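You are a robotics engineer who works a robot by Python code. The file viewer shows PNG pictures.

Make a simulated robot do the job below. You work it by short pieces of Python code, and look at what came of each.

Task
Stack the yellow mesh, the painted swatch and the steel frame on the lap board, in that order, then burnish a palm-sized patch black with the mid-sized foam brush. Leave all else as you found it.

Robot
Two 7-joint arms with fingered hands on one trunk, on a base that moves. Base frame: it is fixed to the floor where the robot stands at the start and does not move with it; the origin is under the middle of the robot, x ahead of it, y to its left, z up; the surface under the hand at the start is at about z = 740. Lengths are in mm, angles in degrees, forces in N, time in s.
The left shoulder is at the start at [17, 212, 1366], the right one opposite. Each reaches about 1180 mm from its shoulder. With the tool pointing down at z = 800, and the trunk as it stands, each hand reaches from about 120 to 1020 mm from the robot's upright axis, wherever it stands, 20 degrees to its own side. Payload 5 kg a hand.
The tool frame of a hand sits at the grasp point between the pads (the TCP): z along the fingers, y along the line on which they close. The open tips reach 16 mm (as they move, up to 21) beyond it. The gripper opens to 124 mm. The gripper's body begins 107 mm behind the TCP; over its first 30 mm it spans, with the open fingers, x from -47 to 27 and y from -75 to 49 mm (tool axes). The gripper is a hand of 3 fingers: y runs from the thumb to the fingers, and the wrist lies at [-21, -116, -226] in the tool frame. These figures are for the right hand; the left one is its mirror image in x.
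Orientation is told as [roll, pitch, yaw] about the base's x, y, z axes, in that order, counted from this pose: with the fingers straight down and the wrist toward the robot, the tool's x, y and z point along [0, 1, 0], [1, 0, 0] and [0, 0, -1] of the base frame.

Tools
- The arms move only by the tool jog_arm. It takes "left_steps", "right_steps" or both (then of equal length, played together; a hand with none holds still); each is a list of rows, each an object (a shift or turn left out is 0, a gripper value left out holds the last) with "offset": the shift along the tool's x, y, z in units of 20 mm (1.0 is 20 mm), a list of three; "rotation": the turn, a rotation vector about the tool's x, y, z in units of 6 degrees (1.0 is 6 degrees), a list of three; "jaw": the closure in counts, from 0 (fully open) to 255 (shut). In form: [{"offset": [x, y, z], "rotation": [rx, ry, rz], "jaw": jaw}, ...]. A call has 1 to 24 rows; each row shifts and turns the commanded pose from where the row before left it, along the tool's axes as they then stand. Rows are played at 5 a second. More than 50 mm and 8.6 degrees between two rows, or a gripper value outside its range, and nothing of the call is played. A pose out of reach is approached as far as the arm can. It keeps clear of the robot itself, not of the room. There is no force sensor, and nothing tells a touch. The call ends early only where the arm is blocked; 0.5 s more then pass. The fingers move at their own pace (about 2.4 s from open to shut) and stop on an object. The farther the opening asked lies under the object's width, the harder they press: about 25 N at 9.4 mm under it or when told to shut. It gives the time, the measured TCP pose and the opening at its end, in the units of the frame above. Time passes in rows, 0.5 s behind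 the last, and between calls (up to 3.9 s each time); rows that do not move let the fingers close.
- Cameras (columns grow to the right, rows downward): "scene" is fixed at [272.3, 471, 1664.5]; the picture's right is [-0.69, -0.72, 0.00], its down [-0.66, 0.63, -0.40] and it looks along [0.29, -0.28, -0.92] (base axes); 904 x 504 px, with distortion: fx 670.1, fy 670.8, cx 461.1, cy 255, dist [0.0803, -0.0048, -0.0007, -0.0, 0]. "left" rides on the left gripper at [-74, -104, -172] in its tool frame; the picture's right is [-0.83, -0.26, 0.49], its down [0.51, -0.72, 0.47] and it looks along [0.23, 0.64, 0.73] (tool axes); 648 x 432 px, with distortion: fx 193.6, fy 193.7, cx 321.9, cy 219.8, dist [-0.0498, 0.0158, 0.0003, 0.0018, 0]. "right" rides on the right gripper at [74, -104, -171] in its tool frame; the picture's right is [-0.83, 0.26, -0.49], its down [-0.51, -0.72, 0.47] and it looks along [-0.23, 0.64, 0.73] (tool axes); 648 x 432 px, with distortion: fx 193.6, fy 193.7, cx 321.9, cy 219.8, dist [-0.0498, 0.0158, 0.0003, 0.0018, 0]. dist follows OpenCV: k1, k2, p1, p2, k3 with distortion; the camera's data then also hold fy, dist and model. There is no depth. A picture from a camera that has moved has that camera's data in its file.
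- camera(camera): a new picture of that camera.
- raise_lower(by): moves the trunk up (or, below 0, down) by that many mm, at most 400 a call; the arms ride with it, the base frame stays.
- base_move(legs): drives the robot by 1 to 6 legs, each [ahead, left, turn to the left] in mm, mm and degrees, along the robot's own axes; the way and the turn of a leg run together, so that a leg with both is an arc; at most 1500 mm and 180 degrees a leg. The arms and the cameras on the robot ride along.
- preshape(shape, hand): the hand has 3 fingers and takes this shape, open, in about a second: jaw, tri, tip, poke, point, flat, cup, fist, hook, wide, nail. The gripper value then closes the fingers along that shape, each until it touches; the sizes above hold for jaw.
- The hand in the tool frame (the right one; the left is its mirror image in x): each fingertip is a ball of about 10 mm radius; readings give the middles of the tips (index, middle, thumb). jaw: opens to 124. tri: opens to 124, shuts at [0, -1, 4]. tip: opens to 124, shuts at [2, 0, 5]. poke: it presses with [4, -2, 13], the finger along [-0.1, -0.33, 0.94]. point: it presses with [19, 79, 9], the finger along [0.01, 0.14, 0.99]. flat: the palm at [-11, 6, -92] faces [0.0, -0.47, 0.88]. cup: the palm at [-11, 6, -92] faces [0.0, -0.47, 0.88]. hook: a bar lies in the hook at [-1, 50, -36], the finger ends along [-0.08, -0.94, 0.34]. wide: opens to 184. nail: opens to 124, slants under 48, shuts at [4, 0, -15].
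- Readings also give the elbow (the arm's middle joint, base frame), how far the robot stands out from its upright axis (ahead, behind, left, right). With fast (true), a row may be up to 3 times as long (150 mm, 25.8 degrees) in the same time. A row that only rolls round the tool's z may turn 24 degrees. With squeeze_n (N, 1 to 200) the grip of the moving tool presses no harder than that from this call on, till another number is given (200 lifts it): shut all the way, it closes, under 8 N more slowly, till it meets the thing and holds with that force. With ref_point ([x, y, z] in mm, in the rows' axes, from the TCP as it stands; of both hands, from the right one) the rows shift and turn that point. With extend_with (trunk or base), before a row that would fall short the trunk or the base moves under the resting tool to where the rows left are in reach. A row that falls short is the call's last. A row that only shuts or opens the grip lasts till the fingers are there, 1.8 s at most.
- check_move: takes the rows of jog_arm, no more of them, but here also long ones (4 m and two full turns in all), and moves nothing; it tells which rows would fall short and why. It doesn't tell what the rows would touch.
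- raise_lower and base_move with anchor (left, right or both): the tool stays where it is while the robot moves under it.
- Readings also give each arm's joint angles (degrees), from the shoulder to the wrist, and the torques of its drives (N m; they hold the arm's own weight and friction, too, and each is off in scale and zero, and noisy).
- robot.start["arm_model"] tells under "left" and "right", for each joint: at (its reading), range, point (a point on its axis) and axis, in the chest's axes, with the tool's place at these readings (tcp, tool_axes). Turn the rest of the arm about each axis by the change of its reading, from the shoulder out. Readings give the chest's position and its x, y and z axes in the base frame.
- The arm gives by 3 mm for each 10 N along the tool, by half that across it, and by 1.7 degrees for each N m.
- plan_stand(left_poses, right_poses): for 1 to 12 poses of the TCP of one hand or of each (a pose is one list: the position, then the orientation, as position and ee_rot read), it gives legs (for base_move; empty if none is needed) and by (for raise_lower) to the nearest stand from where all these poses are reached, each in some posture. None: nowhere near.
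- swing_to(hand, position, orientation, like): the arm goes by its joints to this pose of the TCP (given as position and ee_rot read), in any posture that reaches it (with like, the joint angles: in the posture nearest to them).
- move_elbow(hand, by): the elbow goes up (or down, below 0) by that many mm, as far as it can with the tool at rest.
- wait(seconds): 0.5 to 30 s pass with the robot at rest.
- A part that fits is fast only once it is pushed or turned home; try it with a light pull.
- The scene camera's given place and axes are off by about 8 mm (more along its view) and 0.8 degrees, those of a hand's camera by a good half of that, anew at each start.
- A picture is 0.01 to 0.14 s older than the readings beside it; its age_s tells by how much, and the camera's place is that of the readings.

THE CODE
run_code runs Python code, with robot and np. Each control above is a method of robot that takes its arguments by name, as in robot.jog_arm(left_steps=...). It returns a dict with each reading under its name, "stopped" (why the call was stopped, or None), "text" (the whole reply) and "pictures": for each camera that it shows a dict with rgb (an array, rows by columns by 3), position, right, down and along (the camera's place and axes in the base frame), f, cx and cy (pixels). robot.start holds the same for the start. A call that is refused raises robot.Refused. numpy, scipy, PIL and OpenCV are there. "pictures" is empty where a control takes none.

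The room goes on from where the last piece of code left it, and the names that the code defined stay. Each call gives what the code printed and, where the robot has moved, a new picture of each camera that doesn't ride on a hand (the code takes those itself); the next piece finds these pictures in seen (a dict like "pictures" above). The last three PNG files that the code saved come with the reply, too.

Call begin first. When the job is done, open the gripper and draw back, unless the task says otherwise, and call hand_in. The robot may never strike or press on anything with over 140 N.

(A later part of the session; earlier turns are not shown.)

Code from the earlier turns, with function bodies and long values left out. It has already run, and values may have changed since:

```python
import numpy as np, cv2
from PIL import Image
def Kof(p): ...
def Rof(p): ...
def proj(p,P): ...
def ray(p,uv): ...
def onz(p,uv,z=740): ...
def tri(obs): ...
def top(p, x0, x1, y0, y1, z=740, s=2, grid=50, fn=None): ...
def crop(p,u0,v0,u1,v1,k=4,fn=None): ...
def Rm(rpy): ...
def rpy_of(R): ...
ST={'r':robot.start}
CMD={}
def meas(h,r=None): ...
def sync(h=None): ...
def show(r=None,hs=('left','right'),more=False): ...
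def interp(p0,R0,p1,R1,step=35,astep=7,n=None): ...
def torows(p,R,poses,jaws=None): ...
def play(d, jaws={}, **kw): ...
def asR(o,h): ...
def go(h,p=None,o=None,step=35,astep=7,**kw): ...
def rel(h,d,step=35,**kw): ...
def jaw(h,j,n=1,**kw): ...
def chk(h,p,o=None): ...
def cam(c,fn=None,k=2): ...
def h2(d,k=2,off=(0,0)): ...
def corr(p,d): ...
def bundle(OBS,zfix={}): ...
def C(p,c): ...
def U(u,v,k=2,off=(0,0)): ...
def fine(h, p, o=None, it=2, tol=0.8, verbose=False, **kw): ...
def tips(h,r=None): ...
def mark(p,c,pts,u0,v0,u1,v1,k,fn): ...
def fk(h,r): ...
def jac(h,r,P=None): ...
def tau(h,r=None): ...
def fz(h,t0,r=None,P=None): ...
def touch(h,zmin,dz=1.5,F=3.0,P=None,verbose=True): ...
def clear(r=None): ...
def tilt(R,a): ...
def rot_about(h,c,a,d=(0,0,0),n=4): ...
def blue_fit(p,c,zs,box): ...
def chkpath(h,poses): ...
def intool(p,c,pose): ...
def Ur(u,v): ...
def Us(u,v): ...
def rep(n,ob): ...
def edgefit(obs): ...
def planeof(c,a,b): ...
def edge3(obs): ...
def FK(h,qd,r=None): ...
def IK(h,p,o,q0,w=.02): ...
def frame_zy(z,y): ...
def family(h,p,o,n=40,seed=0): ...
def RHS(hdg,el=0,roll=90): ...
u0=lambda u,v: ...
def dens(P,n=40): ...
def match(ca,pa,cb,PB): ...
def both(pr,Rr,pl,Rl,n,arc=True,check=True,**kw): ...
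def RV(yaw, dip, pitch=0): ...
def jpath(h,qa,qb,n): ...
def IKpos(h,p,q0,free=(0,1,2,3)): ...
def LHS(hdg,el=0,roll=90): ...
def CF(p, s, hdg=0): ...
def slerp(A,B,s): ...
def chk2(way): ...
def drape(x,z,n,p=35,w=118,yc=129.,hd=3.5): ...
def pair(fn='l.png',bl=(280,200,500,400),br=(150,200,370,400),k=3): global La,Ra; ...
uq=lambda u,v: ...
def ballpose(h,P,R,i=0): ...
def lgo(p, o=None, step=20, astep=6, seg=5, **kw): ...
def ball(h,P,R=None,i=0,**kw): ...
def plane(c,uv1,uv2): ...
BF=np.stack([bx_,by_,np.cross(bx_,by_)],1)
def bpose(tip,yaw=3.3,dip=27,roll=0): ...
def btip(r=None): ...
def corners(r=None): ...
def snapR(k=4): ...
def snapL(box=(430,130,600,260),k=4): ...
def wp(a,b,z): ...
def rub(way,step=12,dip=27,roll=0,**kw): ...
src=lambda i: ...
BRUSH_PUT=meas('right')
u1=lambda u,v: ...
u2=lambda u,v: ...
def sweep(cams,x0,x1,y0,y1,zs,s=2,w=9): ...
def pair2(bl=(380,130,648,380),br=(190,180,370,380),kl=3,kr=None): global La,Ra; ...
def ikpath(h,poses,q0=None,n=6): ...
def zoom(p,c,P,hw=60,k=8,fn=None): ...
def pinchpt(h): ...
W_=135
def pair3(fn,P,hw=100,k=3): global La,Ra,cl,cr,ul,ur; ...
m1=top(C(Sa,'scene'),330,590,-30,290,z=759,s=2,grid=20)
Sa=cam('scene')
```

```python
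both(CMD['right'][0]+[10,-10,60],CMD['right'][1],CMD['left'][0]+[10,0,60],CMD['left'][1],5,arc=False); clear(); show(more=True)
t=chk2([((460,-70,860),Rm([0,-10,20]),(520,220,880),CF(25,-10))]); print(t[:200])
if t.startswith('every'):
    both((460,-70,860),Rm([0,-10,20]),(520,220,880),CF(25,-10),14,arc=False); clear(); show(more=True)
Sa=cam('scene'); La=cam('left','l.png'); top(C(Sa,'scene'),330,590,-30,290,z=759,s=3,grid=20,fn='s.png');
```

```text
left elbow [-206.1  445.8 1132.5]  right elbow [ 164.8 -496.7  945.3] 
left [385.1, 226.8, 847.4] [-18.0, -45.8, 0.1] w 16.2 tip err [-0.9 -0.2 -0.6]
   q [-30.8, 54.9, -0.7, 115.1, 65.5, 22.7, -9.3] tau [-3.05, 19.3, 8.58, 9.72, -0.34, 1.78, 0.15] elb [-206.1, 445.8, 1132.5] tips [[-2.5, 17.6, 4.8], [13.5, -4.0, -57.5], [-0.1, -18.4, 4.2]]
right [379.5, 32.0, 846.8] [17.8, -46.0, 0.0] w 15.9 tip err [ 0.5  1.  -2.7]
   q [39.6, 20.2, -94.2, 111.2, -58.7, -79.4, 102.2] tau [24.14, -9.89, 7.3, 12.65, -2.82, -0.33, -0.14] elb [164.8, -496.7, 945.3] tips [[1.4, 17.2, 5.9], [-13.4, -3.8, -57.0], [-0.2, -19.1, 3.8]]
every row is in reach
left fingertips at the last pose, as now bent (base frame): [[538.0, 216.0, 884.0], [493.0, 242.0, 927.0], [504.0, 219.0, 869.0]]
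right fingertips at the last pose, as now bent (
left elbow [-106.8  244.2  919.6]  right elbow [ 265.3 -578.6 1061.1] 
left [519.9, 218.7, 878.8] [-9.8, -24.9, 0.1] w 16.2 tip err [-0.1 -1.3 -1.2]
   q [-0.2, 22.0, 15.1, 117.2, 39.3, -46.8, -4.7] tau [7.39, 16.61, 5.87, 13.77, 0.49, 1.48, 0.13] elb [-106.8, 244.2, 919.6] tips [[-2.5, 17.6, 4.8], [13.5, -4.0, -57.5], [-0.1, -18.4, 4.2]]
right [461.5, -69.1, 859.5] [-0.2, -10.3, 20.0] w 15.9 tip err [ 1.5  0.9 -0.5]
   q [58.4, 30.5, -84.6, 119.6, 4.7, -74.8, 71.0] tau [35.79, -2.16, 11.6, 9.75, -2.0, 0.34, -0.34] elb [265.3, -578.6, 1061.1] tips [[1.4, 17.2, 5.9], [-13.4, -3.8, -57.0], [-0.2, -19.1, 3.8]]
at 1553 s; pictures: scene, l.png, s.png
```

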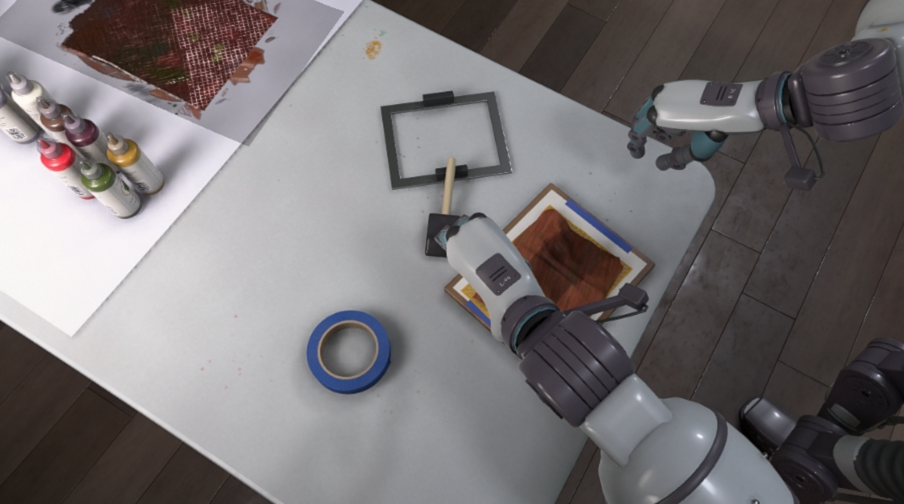

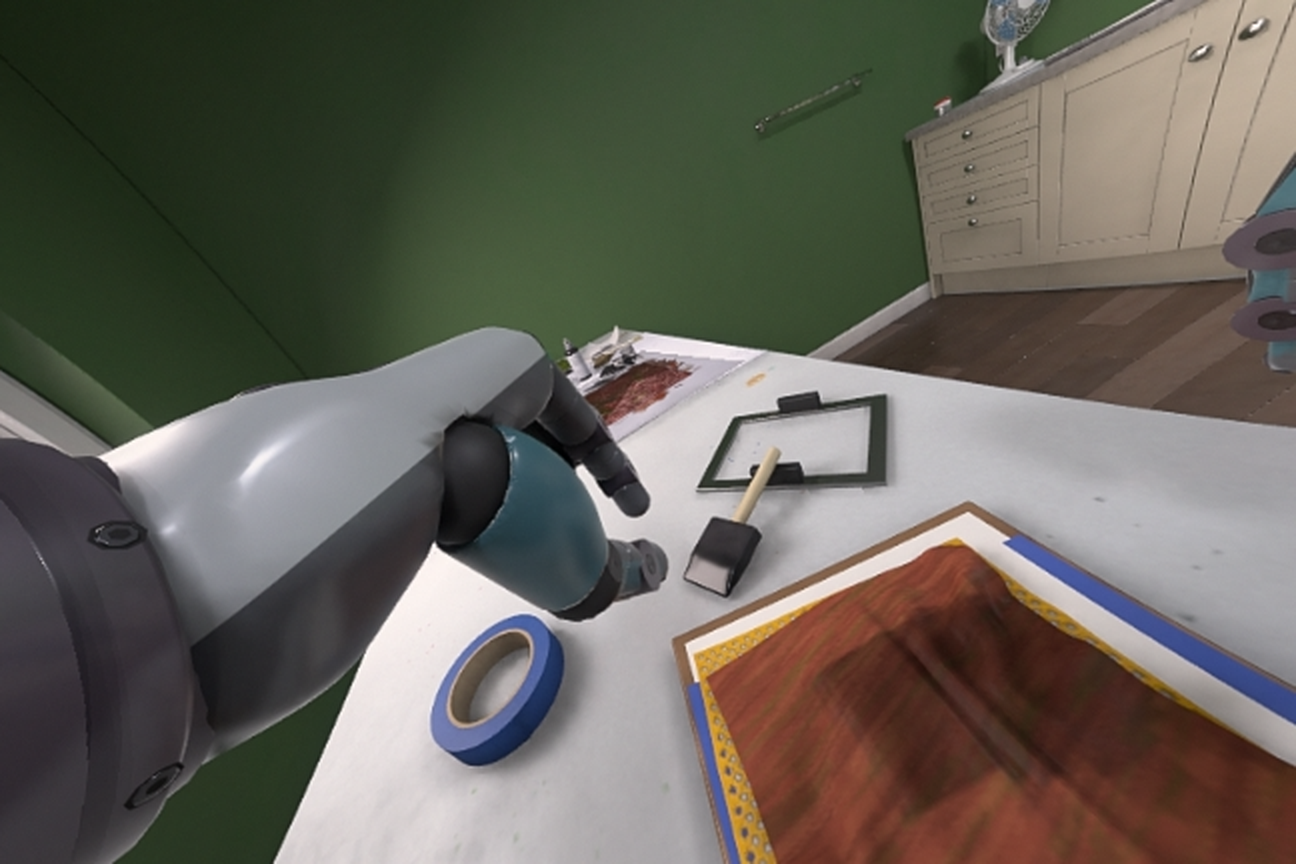

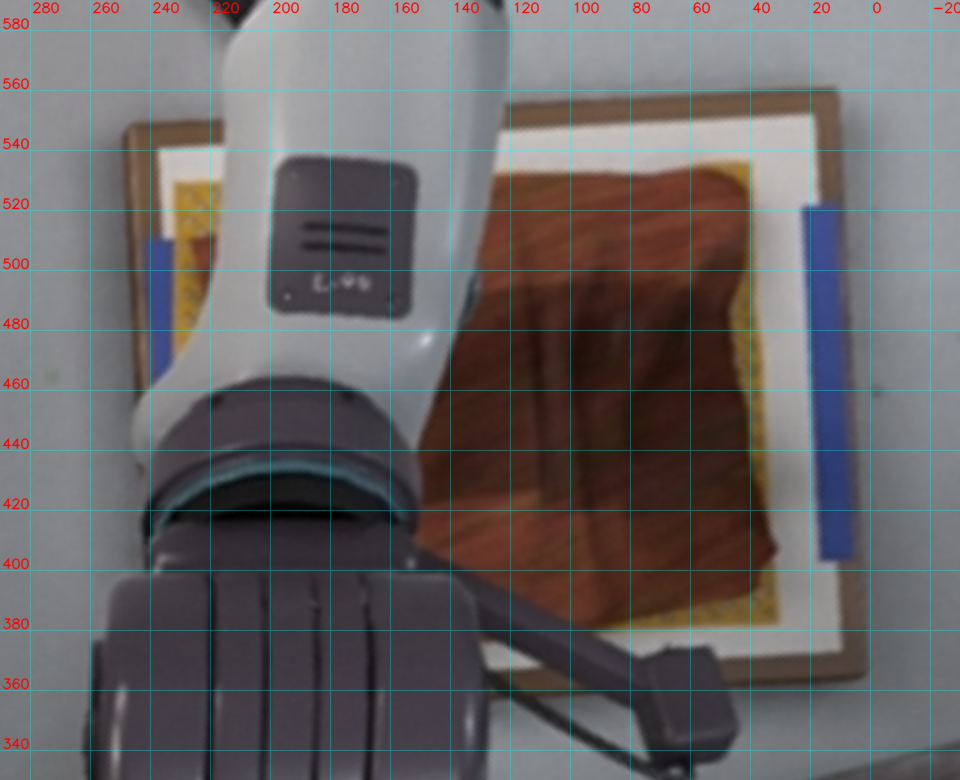

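```python
ST['r']=robot.preshape(shape='jaw',hand='left'); ST['r']=robot.preshape(shape='jaw',hand='right'); ST['r']=robot.wait(seconds=1); print(ST['r']['left_fingertips'],ST['r']['right_fingertips'])
jaw('left',235,1)
lgo((520,215,830),[12,-10,5]); La1=cam('left','l.png'); print(C(La1,'left')['position'])
lgo((540,280,840),[0,-10,-25]); La2=cam('left'); print(C(La2,'left')['position'])
lgo((600,380,900),[0,-10,-25]); clear(); Sa=cam('scene')
Image.fromarray(np.hstack([top(C(p,c),350,570,0,260,z=760,s=3,grid=20) for p,c in ((La1,'left'),(Sa,'scene'))])).save('s.png')
Z,q=sweep([C(La1,'left'),C(La2,'left'),C(Sa,'scene')],360,550,20,240,np.arange(752,778,.5),w=12)
for xx in range(530,370,-10): print(xx,' '.join('%3d'%round(Z[int((550-xx)*2),int((240-yy)*2)]-754) for yy in range(220,30,-10)))
print('   ',' '.join('%3d'%yy for yy in range(220,30,-10)))
```

```text
[[-9.1, 70.3, 3.5], [16.4, 71.1, 5.0], [0.0, -73.3, 1.9]] [[9.0, 68.7, 4.9], [-15.9, 71.6, 5.4], [0.1, -71.9, 2.6]]
[407.88  94.77 963.97]
[393.21 264.41 994.29]
left elbow [  44.4  377.  1009.3]  right elbow [ 264.4 -578.5 1060.8] 
530   5   5   5   6   6   6   6   7   7   8   7   8   8   8   8   8  10  12  12
520   5   5   6   6   6   6   6   7   8   8   8   8   8   9   9   8  11  14  14
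510   6   6   6   6   6   6   7   8   8   9   8   8   9   9   7  10  14  15  14
500   7   7   6   5   6   6   8   8   9  10  10  10  10  10  10  13  14  15  15
490   6   7   5   5   6   8  10  12  12  12  12  11  11  13  12  16   4   4   7
480   6   6   5   5   6   8  10  13  14  13  14  17  20  14  24  15   4   2  -2
470   6   6   6   6   6   8  12  13  14  14  12  17  12  12  12  14  12  -2  -2
460   6   7   6   6   6   8  12  13  14  14  14  17   8  12  12  12  12   2  -1
450   7   8   8   6   6   9  12  14  14  14  23  24  18  10  12  12  10   4   4
440  23  10   8   6   8  10  12  14  12  12  23   9  10  10  10  10   8   9   0
430   7   8   8   6   8  11  12  12  10  10  10  13  12  12  10  10  10  13  14
420   7   8   9  10  10  10  10  11  11  10  11  14  11  12  10  10  10  13  14
410   6  14  14  11  10  10  10  10  10  10  11  12  13  12  10  10  10  16  17
400   6  12  12  11  10   9  13  11  14  14  12  12  13  12  13  13  14  10  21
390   6  10  12  11  11  17  14  15  16  14  13  14  15  12  12  12  12   8   7
380   4  12  14  13  14  17  18  16  16  14  13  13  14  12  12  12  10   8   6
    220 210 200 190 180 170 160 150 140 130 120 110 100  90  80  70  60  50  40
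at 1565 s; pictures: scene, l.png, s.png
```

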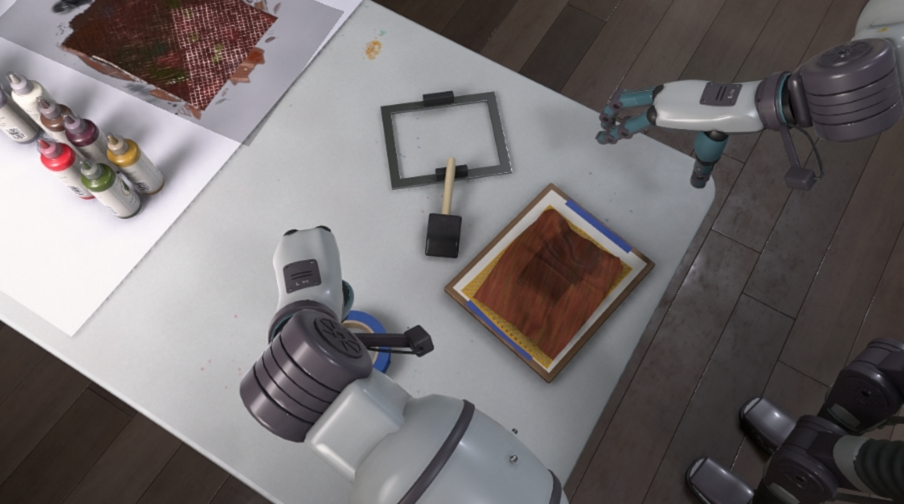

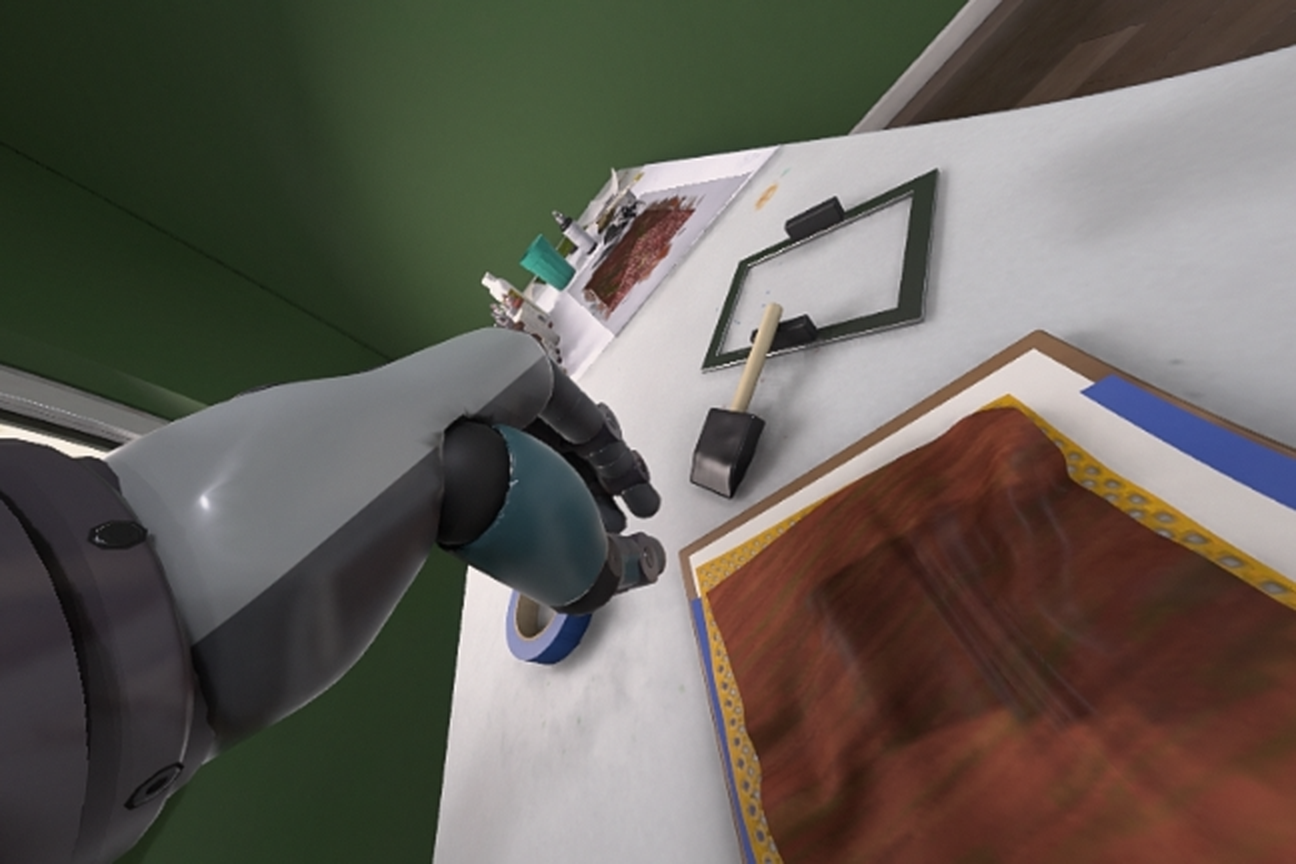

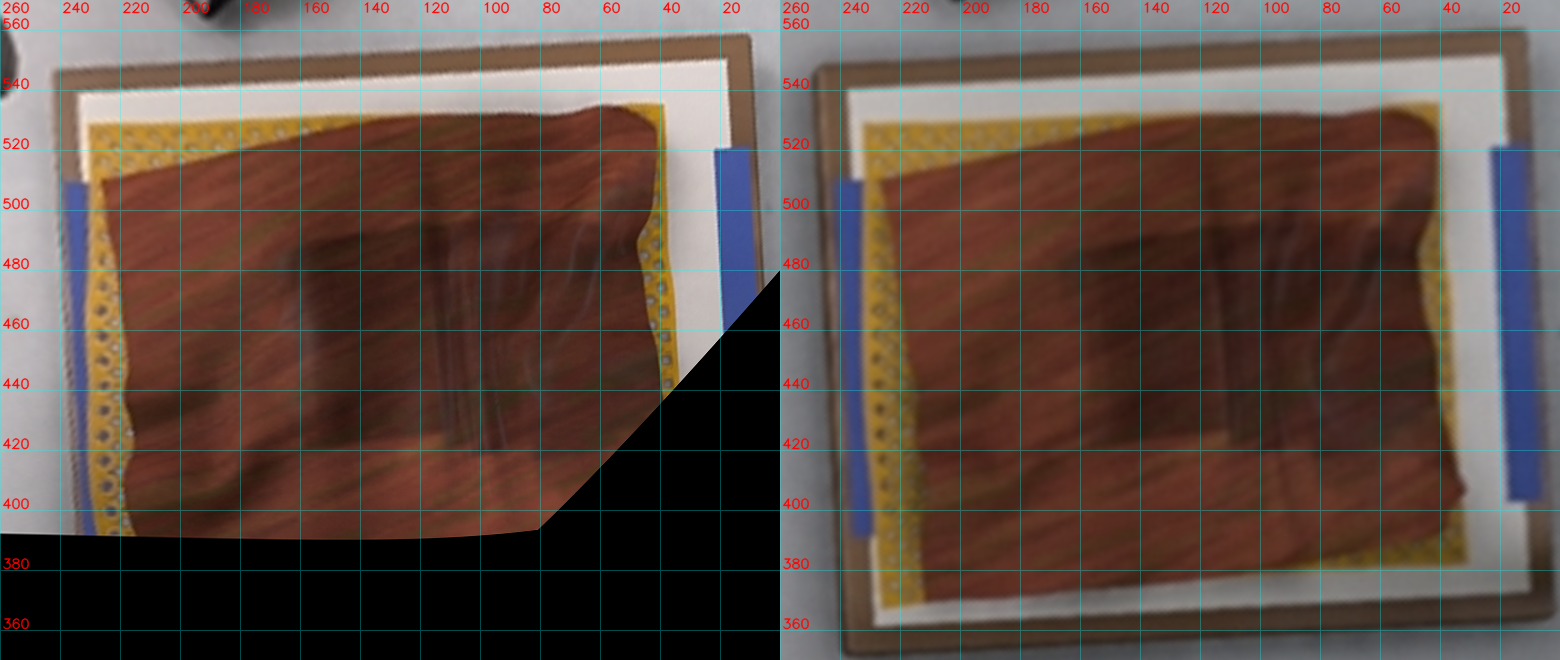

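```python
jaw('right',203,1)
RG2=RV(38,10,0)@BF.T
way=[((560,20,850),slerp(CMD['right'][1],RG2,.5)),((646,146,810),RG2)]
t=chkpath('right',way); print(t[:80])
lgo((690,360,850),[0,-15,-35]); clear()
if t.startswith('every'):
    go('right',*way[0],step=25); fine('right',*way[1],step=25); show(more=True)
La=cam('left'); Ra=cam('right'); Sa=cam('scene'); Pc=np.array([635,160,760.]); cl,cr,cs=C(La,'left'),C(Ra,'right'),C(Sa,'scene')
ul=zoom(La,'left',Pc,55,9,'a.png'); ur=zoom(Ra,'right',Pc,60,8,'c.png'); S_br=seen['scene']; us=zoom(S_br,'scene',Pc,60,8,'b.png')
```

```text
every row is in reach
right fingertips at the last pose, as now bent (base frame
left elbow [ 140.   339.8 1023.2]  right elbow [ 264.4 -578.5 1060.8] 
left [689.6, 360.5, 850.8] [0.2, -14.5, -34.8] w 11.1 jaw err [-0.4  0.5  0.8]
   q [35.6, 36.4, 3.1, 68.1, 73.2, -64.4, -57.4] tau [28.1, 24.9, 7.24, 12.96, 1.35, 0.54, 0.12] elb [138.8, 339.5, 1018.7] tips [[-8.1, 13.4, 5.1], [15.6, 14.1, 4.4], [-0.3, -16.2, 3.0]]
right [646.2, 147.6, 810.9] [-10.5, -11.8, 40.8] w 26.1 jaw err [0.2 1.6 0.9]
   q [70.3, 1.8, -90.1, 72.5, 15.2, -48.7, 50.8] tau [49.82, -13.97, 13.45, 7.33, -1.33, 0.48, -0.31] elb [360.1, -348.4, 1102.9] tips [[7.9, 22.5, 6.2], [-15.3, 22.9, 5.7], [0.3, -23.2, 3.3]]
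left (409, 140) 9
right (220, 208) 8
scene (386, 150) 8
at 1575 s; pictures: scene, a.png, c.png, b.png
```

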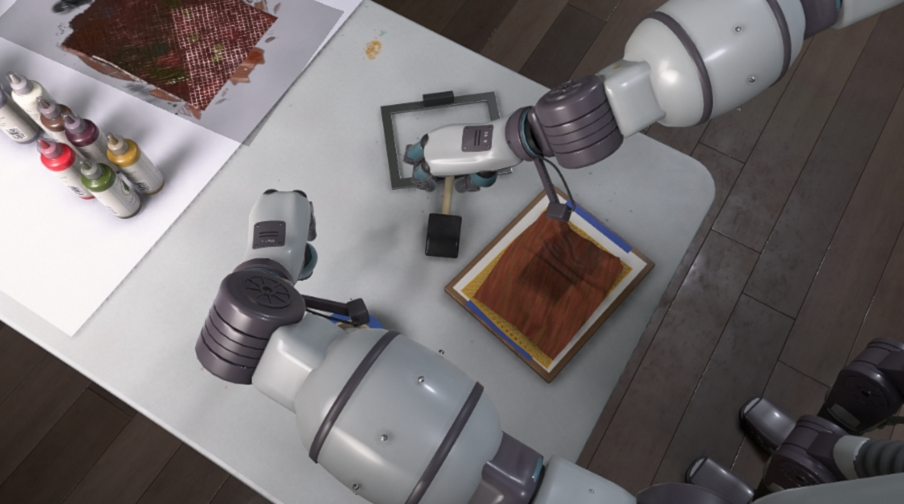

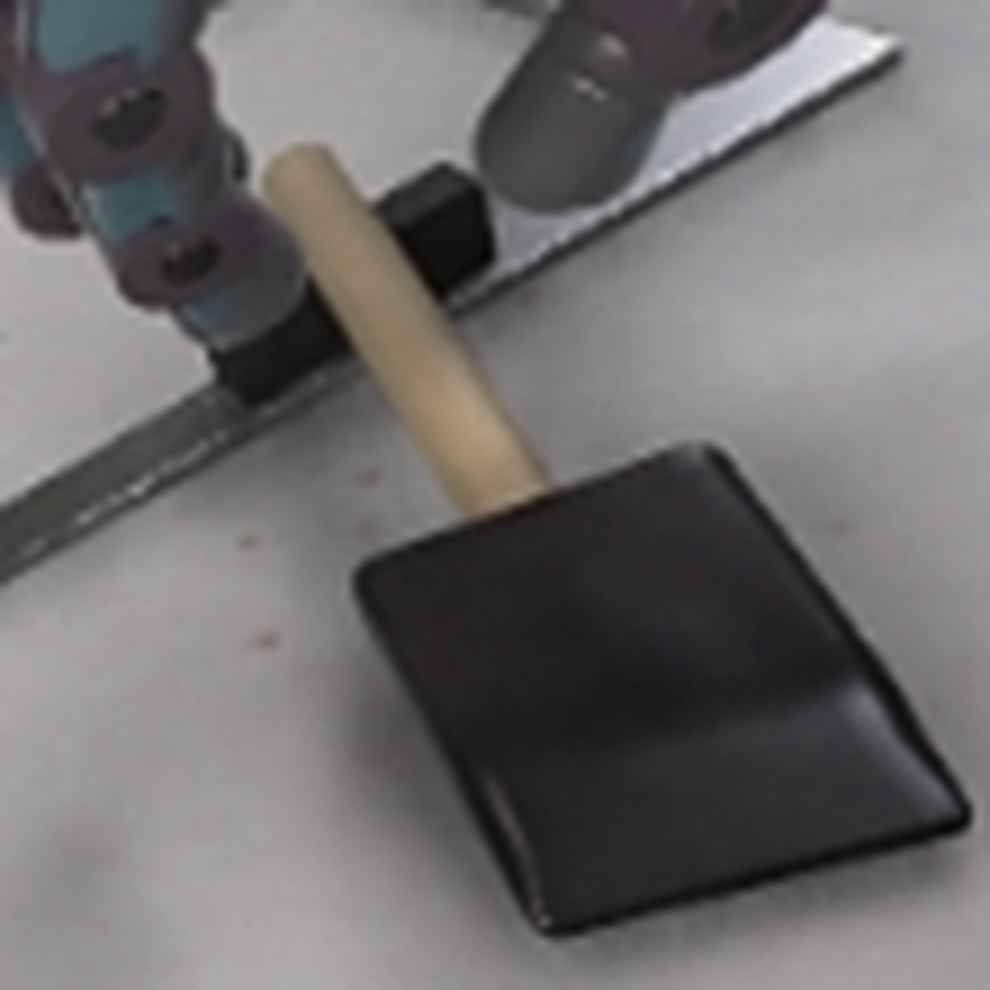

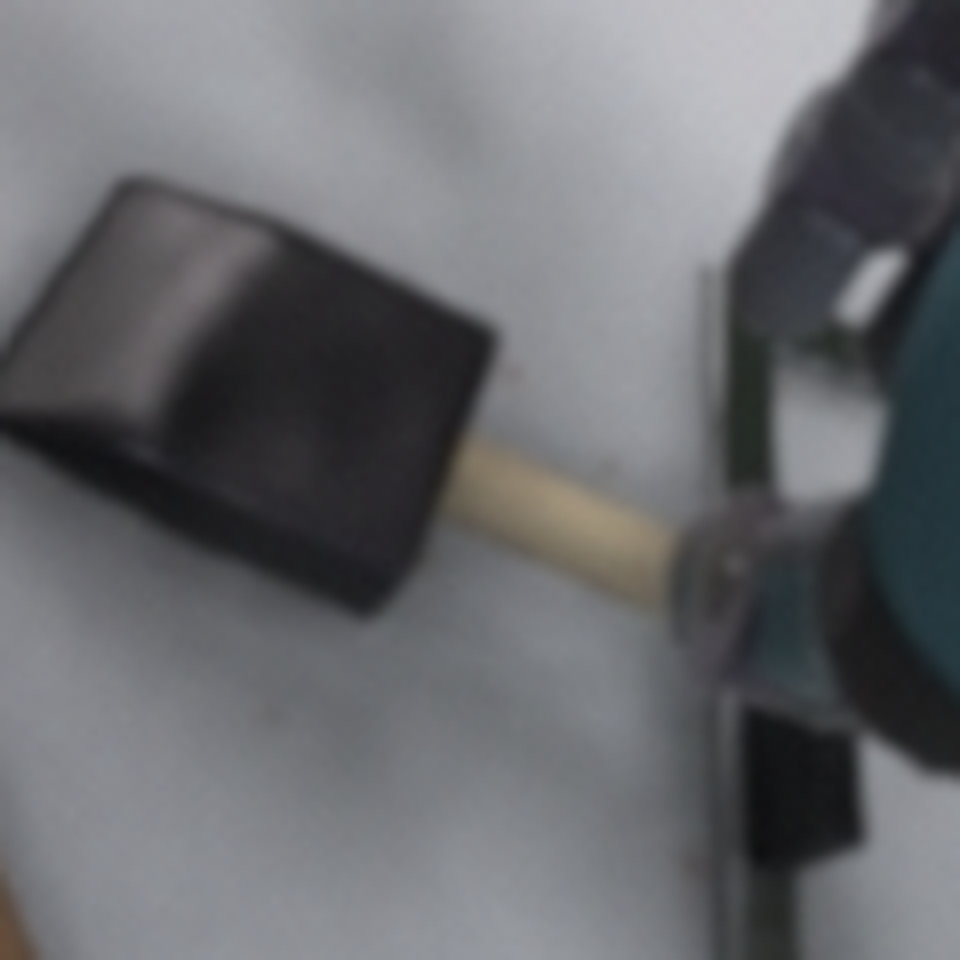

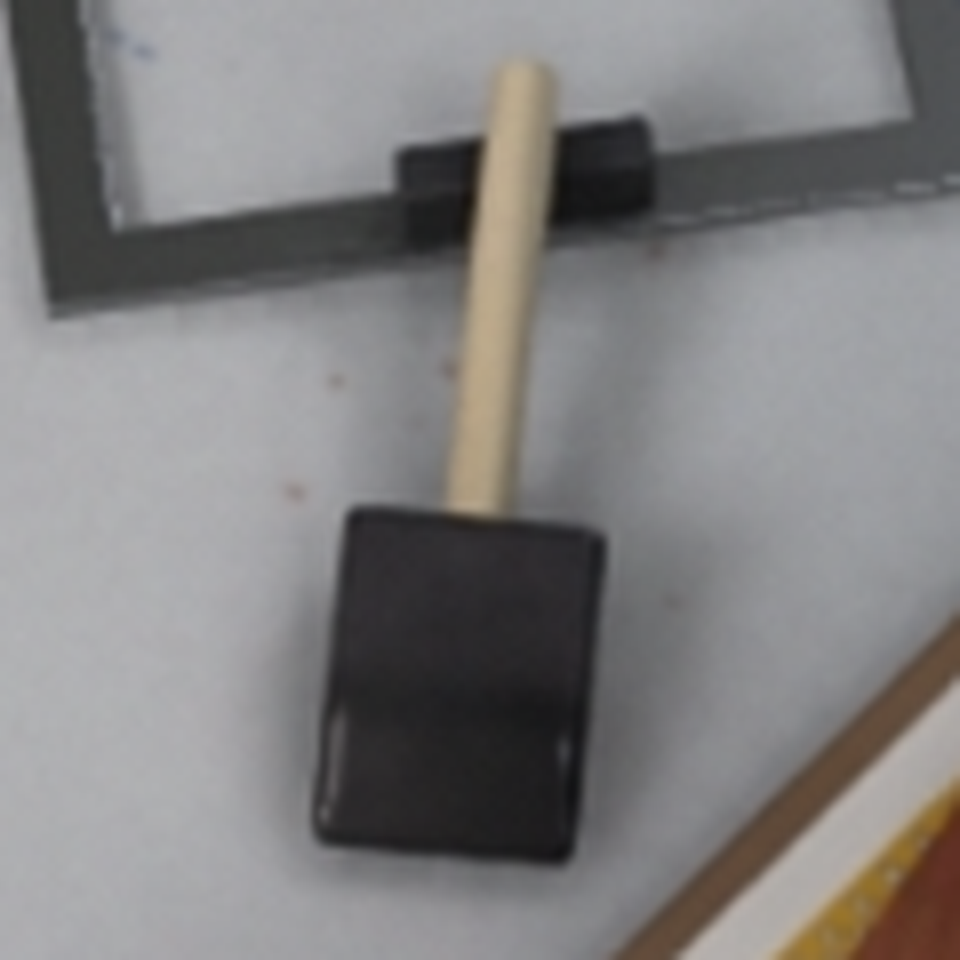

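```python
cs=C(S_br,'scene'); X3={}
for k,obs in {'end':[(cs,us(524,78)),(cl,ul(300,178))],'tip far':[(cs,us(318,838)),(cl,ul(545,932)),(cr,ur(128,180))],'tip near':[(cs,us(568,858)),(cl,ul(968,818))],
              'back far':[(cs,us(350,512)),(cl,ul(358,575)),(cr,ur(494,336))]}.items():
    X3[k],e=tri(obs); print(k,X3[k].round(1),e)
Pl=[plane(cs,us(523,100),us(482,505)),plane(cl,ul(310,195),ul(497,495)),plane(cr,ur(462,482),ur(660,570))]
Hs=[]
for yy in (100,120,146,165):
    A=np.array([[n[0],n[2]] for n,d in Pl]); b=np.array([d-n[1]*yy for n,d in Pl]); s=np.linalg.lstsq(A,b,rcond=None)[0]; Hs.append([s[0],yy,s[1]]); print(yy,s.round(1),(A@s-b).round(1))
tm=(X3['tip far']+X3['tip near'])/2; a=tm-X3['end']; L_=np.linalg.norm(a); a/=L_; print(L_,a.round(3),np.degrees(np.arctan2(a[1],a[0])),np.degrees(np.arcsin(-a[2])),(tm-88.6*a).round(1))
print('old grip',BRUSH_PUT[0],(BRUSH_PUT[1].T@(tm-88.6*a-BRUSH_PUT[0])).round(1))
```

```text
end [686.4  99.9 777.3] [array([0.3, 0.2]), array([-0.3, -0. ])]
tip far [609.2 226.2 745.5] [array([ 0.3, -0. ]), array([0.2, 0.5]), array([ 0.6, -0.2])]
tip near [573.3 197.2 749. ] [array([0. , 0.1]), array([-0.2, -0.1])]
back far [647.4 181.6 763.2] [array([ 0.4, -0.1]), array([0. , 0.5]), array([ 0.5, -0.3])]
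100 [686.2 777. ] [-0.4  0.2 -0.1]
120 [669.2 770.7] [-0.3  0.2 -0.1]
146 [647.1 762.5] [-0.1  0.1 -0. ]
165 [630.9 756.6] [-0.  0. -0.]
149.8925289737066 [-0.64  0.75 -0.2 ] 130.4152818238457 11.561262011055458 [647.5 145.6 765. ]
old grip [645.9 146.2 763. ] [-1.9  1.2 -1.4]
at 1575 s; pictures: none, as the robot has not moved
```

```python
RG2=RV(40.4,11.6,0)@BF.T; PG2=np.array([647.3,145.7,764.0])+1.5*RG2[:,1]; print(PG2.round(1),rpy_of(RG2).round(1))
fine('right',PG2+[0,0,22],RG2,step=12); fine('right',PG2+[0,0,8],RG2,step=6)
for i in range(8):
    dz=meas('right')[0][2]-PG2[2]
    if dz<0.9: break
    rel('right',[0,0,-min(2.5,max(1,dz*.7))]); print(ST['r']['right_position'])
pm,Rr=meas('right'); print((Rr.T@(np.array([647.3,145.7,764.0])-pm)).round(1),tips('right').round(1))
ims=[np.array(crop(cam('left'),410,140,530,260,4))]
jaw('right',255,1,squeeze_n=10); jaw('right',255,4); print(ST['r']['right_width'],ST['r']['right_fingertips']); ims.append(np.array(crop(cam('left'),410,140,530,260,4)))
rel('right',[0,0,10],step=4); ST['r']=robot.wait(seconds=4); print(ST['r']['right_width'],ST['r']['right_fingertips']); ims.append(np.array(crop(cam('left'),410,140,530,260,4)))
Image.fromarray(np.hstack(ims)).save('a.png')
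La=cam('left'); Ra=cam('right'); cl,cr=C(La,'left'),C(Ra,'right'); Pc=btip()+[15,-20,0]
ul=zoom(La,'left',Pc,45,10,'b.png'); ur=zoom(Ra,'right',Pc,50,9,'c.png')
```

```text
[648.4 146.7 764.3] [-12.1 -11.9  44.1]
[647.9, 148.4, 770.1]
[648.0, 147.5, 768.2]
[648.4, 147.2, 766.0]
[648.2, 147.7, 763.7]
[-0.9 -1.9 -0.5] [[660.7 168.7 760.9]
 [675.9 152.  766.3]
 [632.7 132.1 755.5]]
0.1 [[8.0, 5.1, 4.5], [-15.6, 3.2, 3.0], [-0.4, -8.5, 3.1]]
0.1 [[9.4, 5.1, 5.2], [-16.1, 1.9, 3.5], [-1.3, -9.5, 2.8]]
left (438, 174) 10
right (214, 184) 9
at 1589 s; pictures: scene, a.png, b.png, c.png
```

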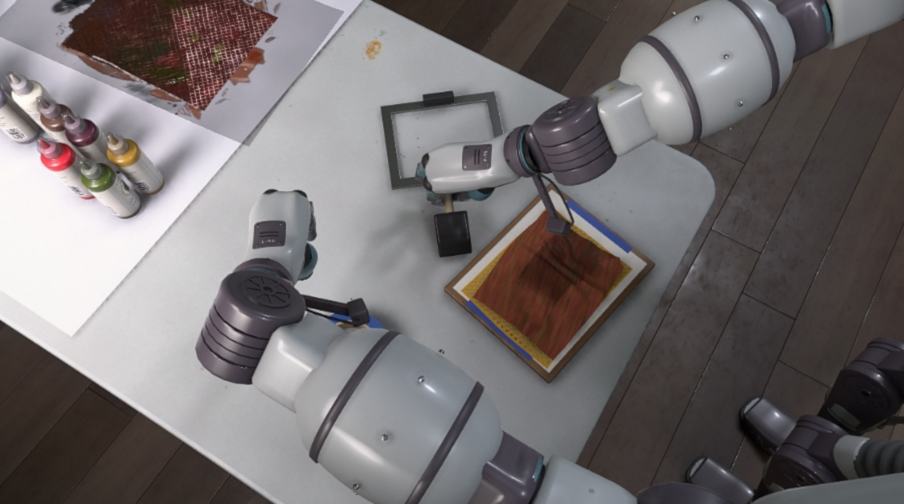

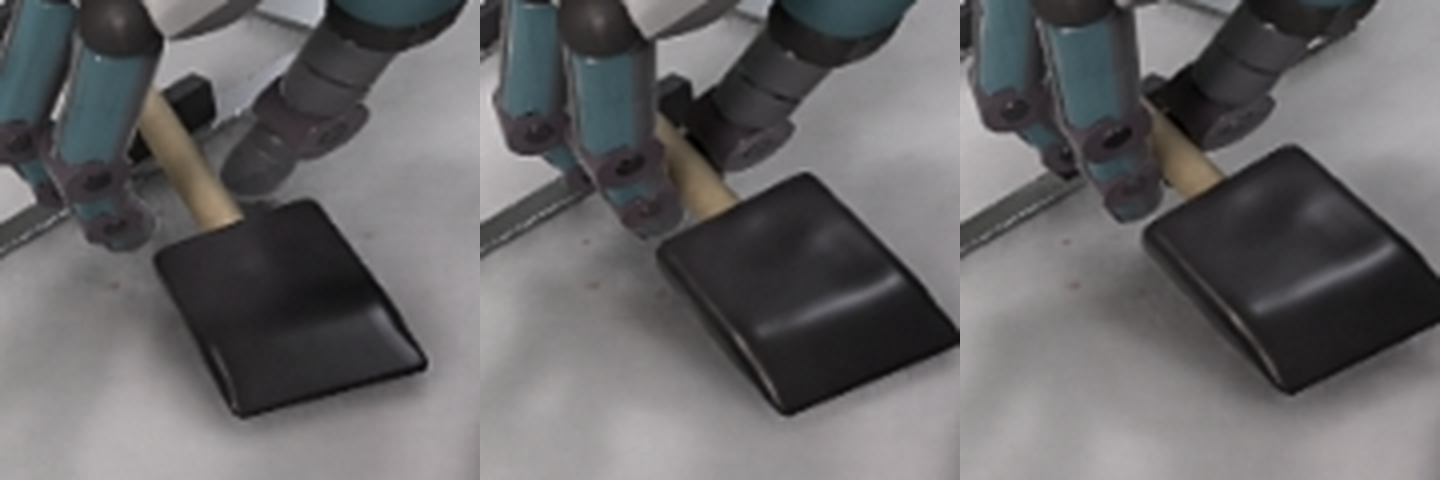

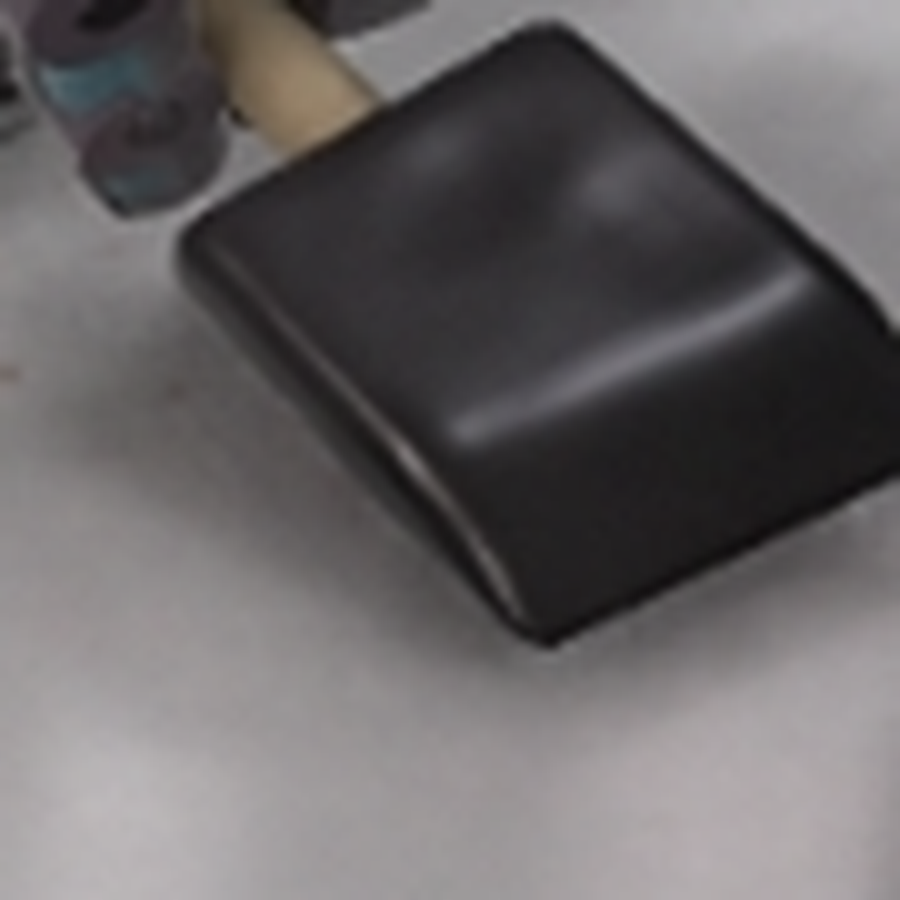

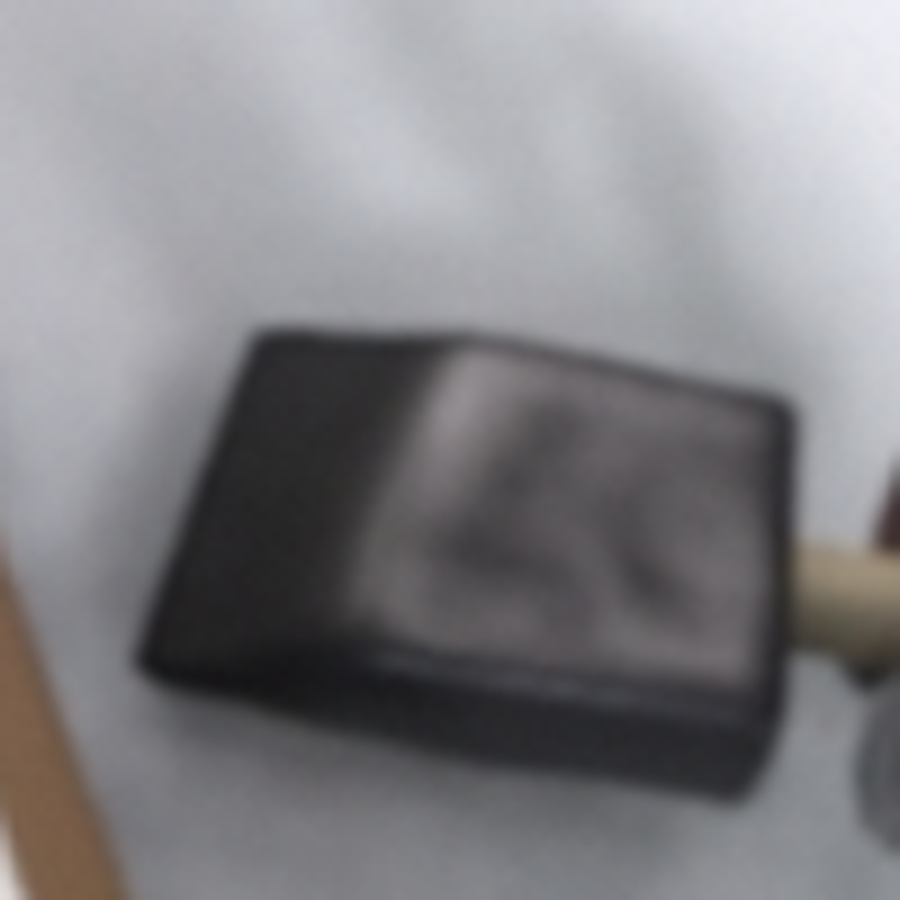

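```python
rel('right',[0,0,-10],step=3); ims=[np.array(crop(cam('left'),410,140,540,270,3))]
jaw('right',238,2); ims.append(np.array(crop(cam('left'),410,140,540,270,3))); print(ST['r']['right_width'])
jaw('right',222,2); ims.append(np.array(crop(cam('left'),410,140,540,270,3))); print(ST['r']['right_width'])
jaw('right',200,2); ims.append(np.array(crop(cam('left'),410,140,540,270,3))); print(ST['r']['right_width'],meas('right')[0])
Image.fromarray(np.hstack(ims)).save('a.png')
La=cam('left'); Ra=cam('right'); cl,cr=C(La,'left'),C(Ra,'right'); Pc=np.array([625,170,758.])
ul=zoom(La,'left',Pc,55,9,'b.png'); ur=zoom(Ra,'right',Pc,60,8,'c.png')
```

```text
9.7
17.3
27.6 [648.6 146.8 762.5]
left (415, 147) 9
right (234, 186) 8
at 1593 s; pictures: scene, a.png, b.png, c.png
```

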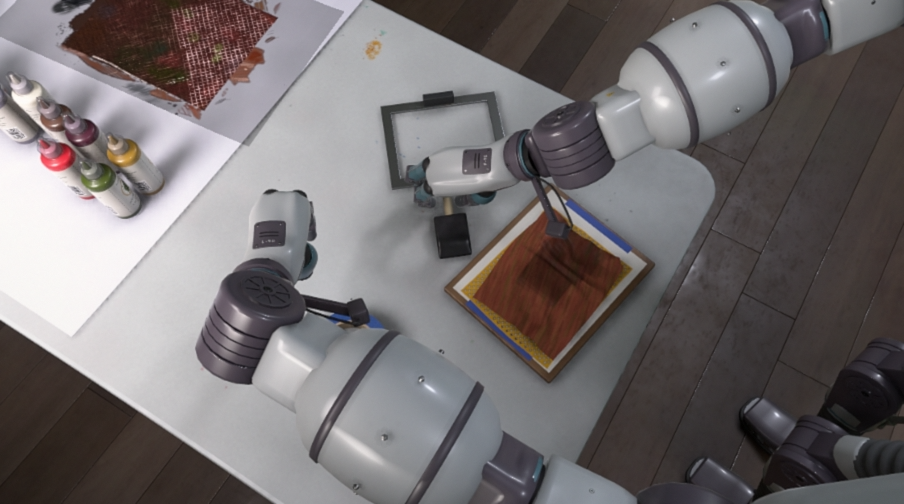

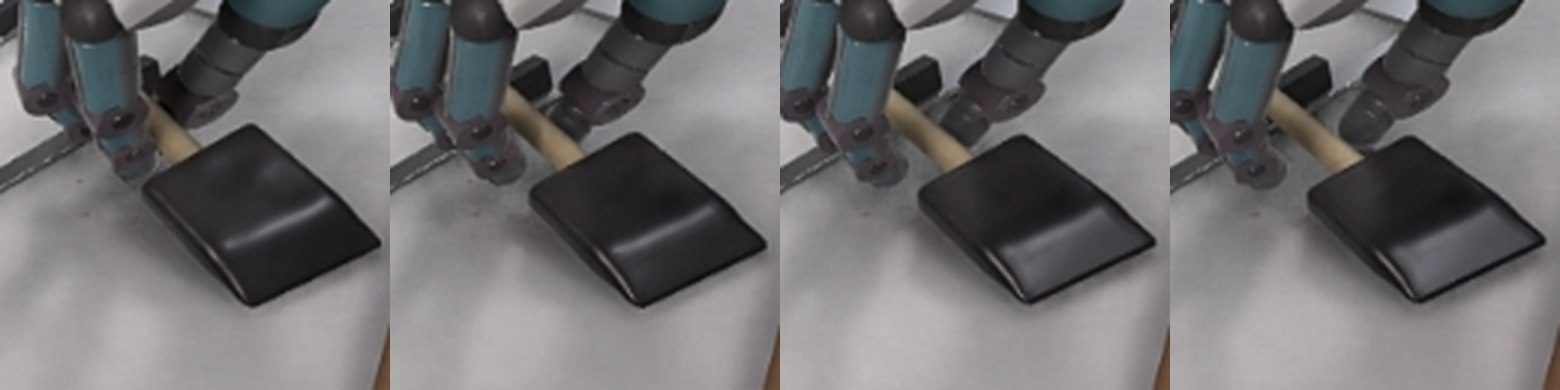

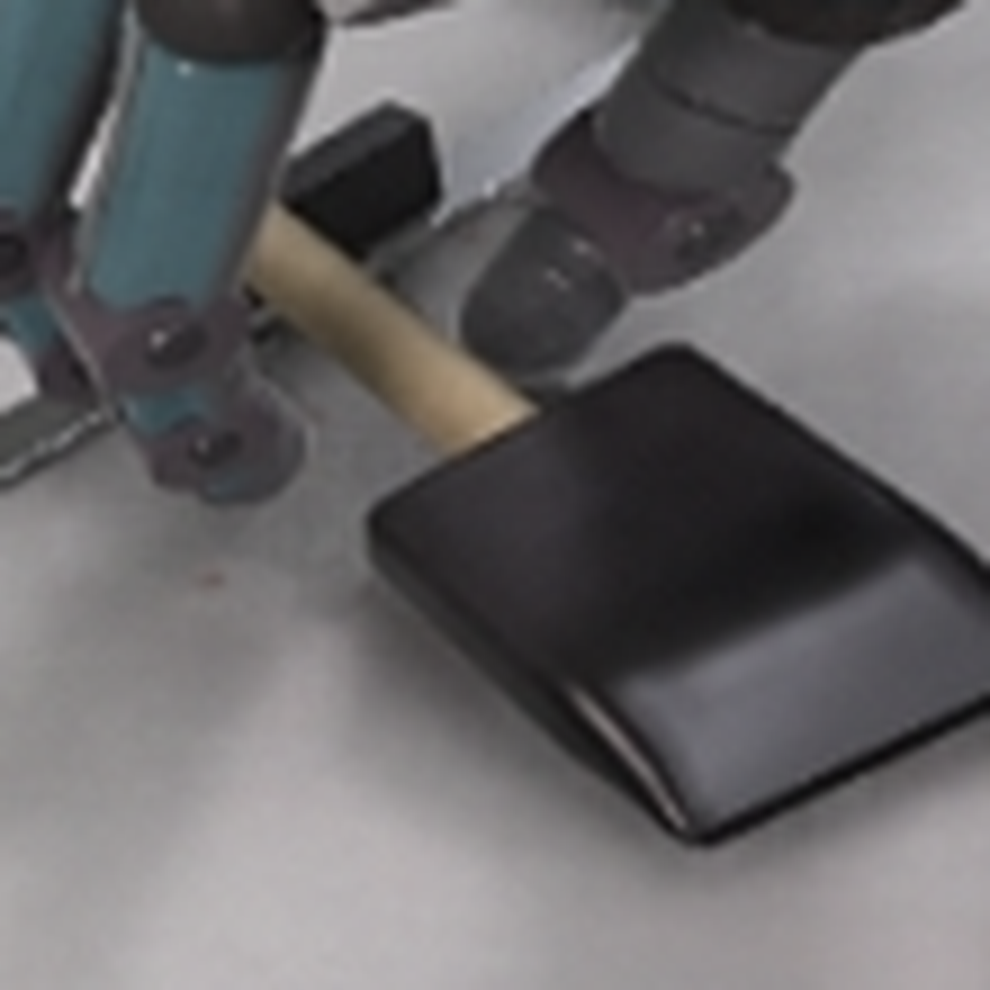

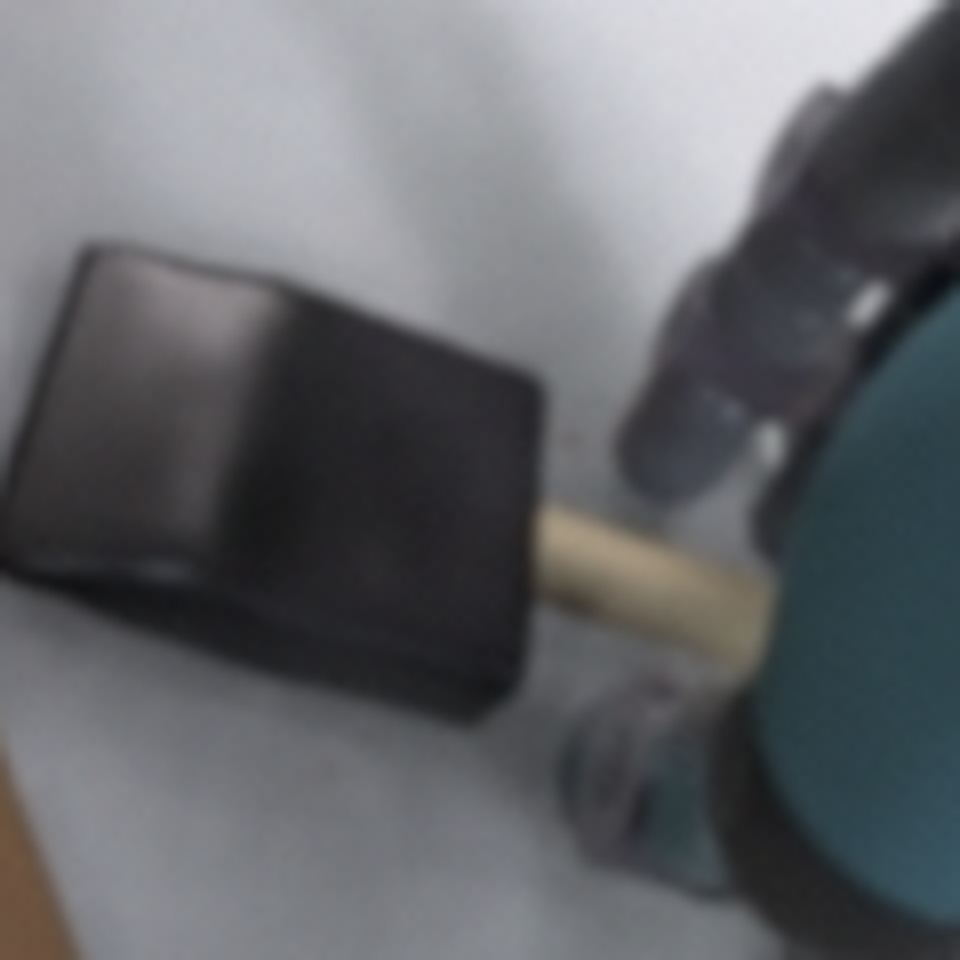

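```python
rel('right',[0,0,45],step=8); go('right',(640,40,860),None,step=25)
La=cam('left'); Ra=cam('right'); Sa=cam('scene'); cl,cr,cs=C(La,'left'),C(Ra,'right'),C(Sa,'scene'); Pc=np.array([632,160,758.])
ul=zoom(La,'left',Pc,62,8,'a.png'); us=zoom(Sa,'scene',Pc,60,8,'b.png'); ur=zoom(Ra,'right',Pc,70,7,'c.png')
```

```text
left (405, 134) 8
scene (387, 152) 8
right (169, 144) 7
at 1596 s; pictures: scene, a.png, b.png, c.png
```

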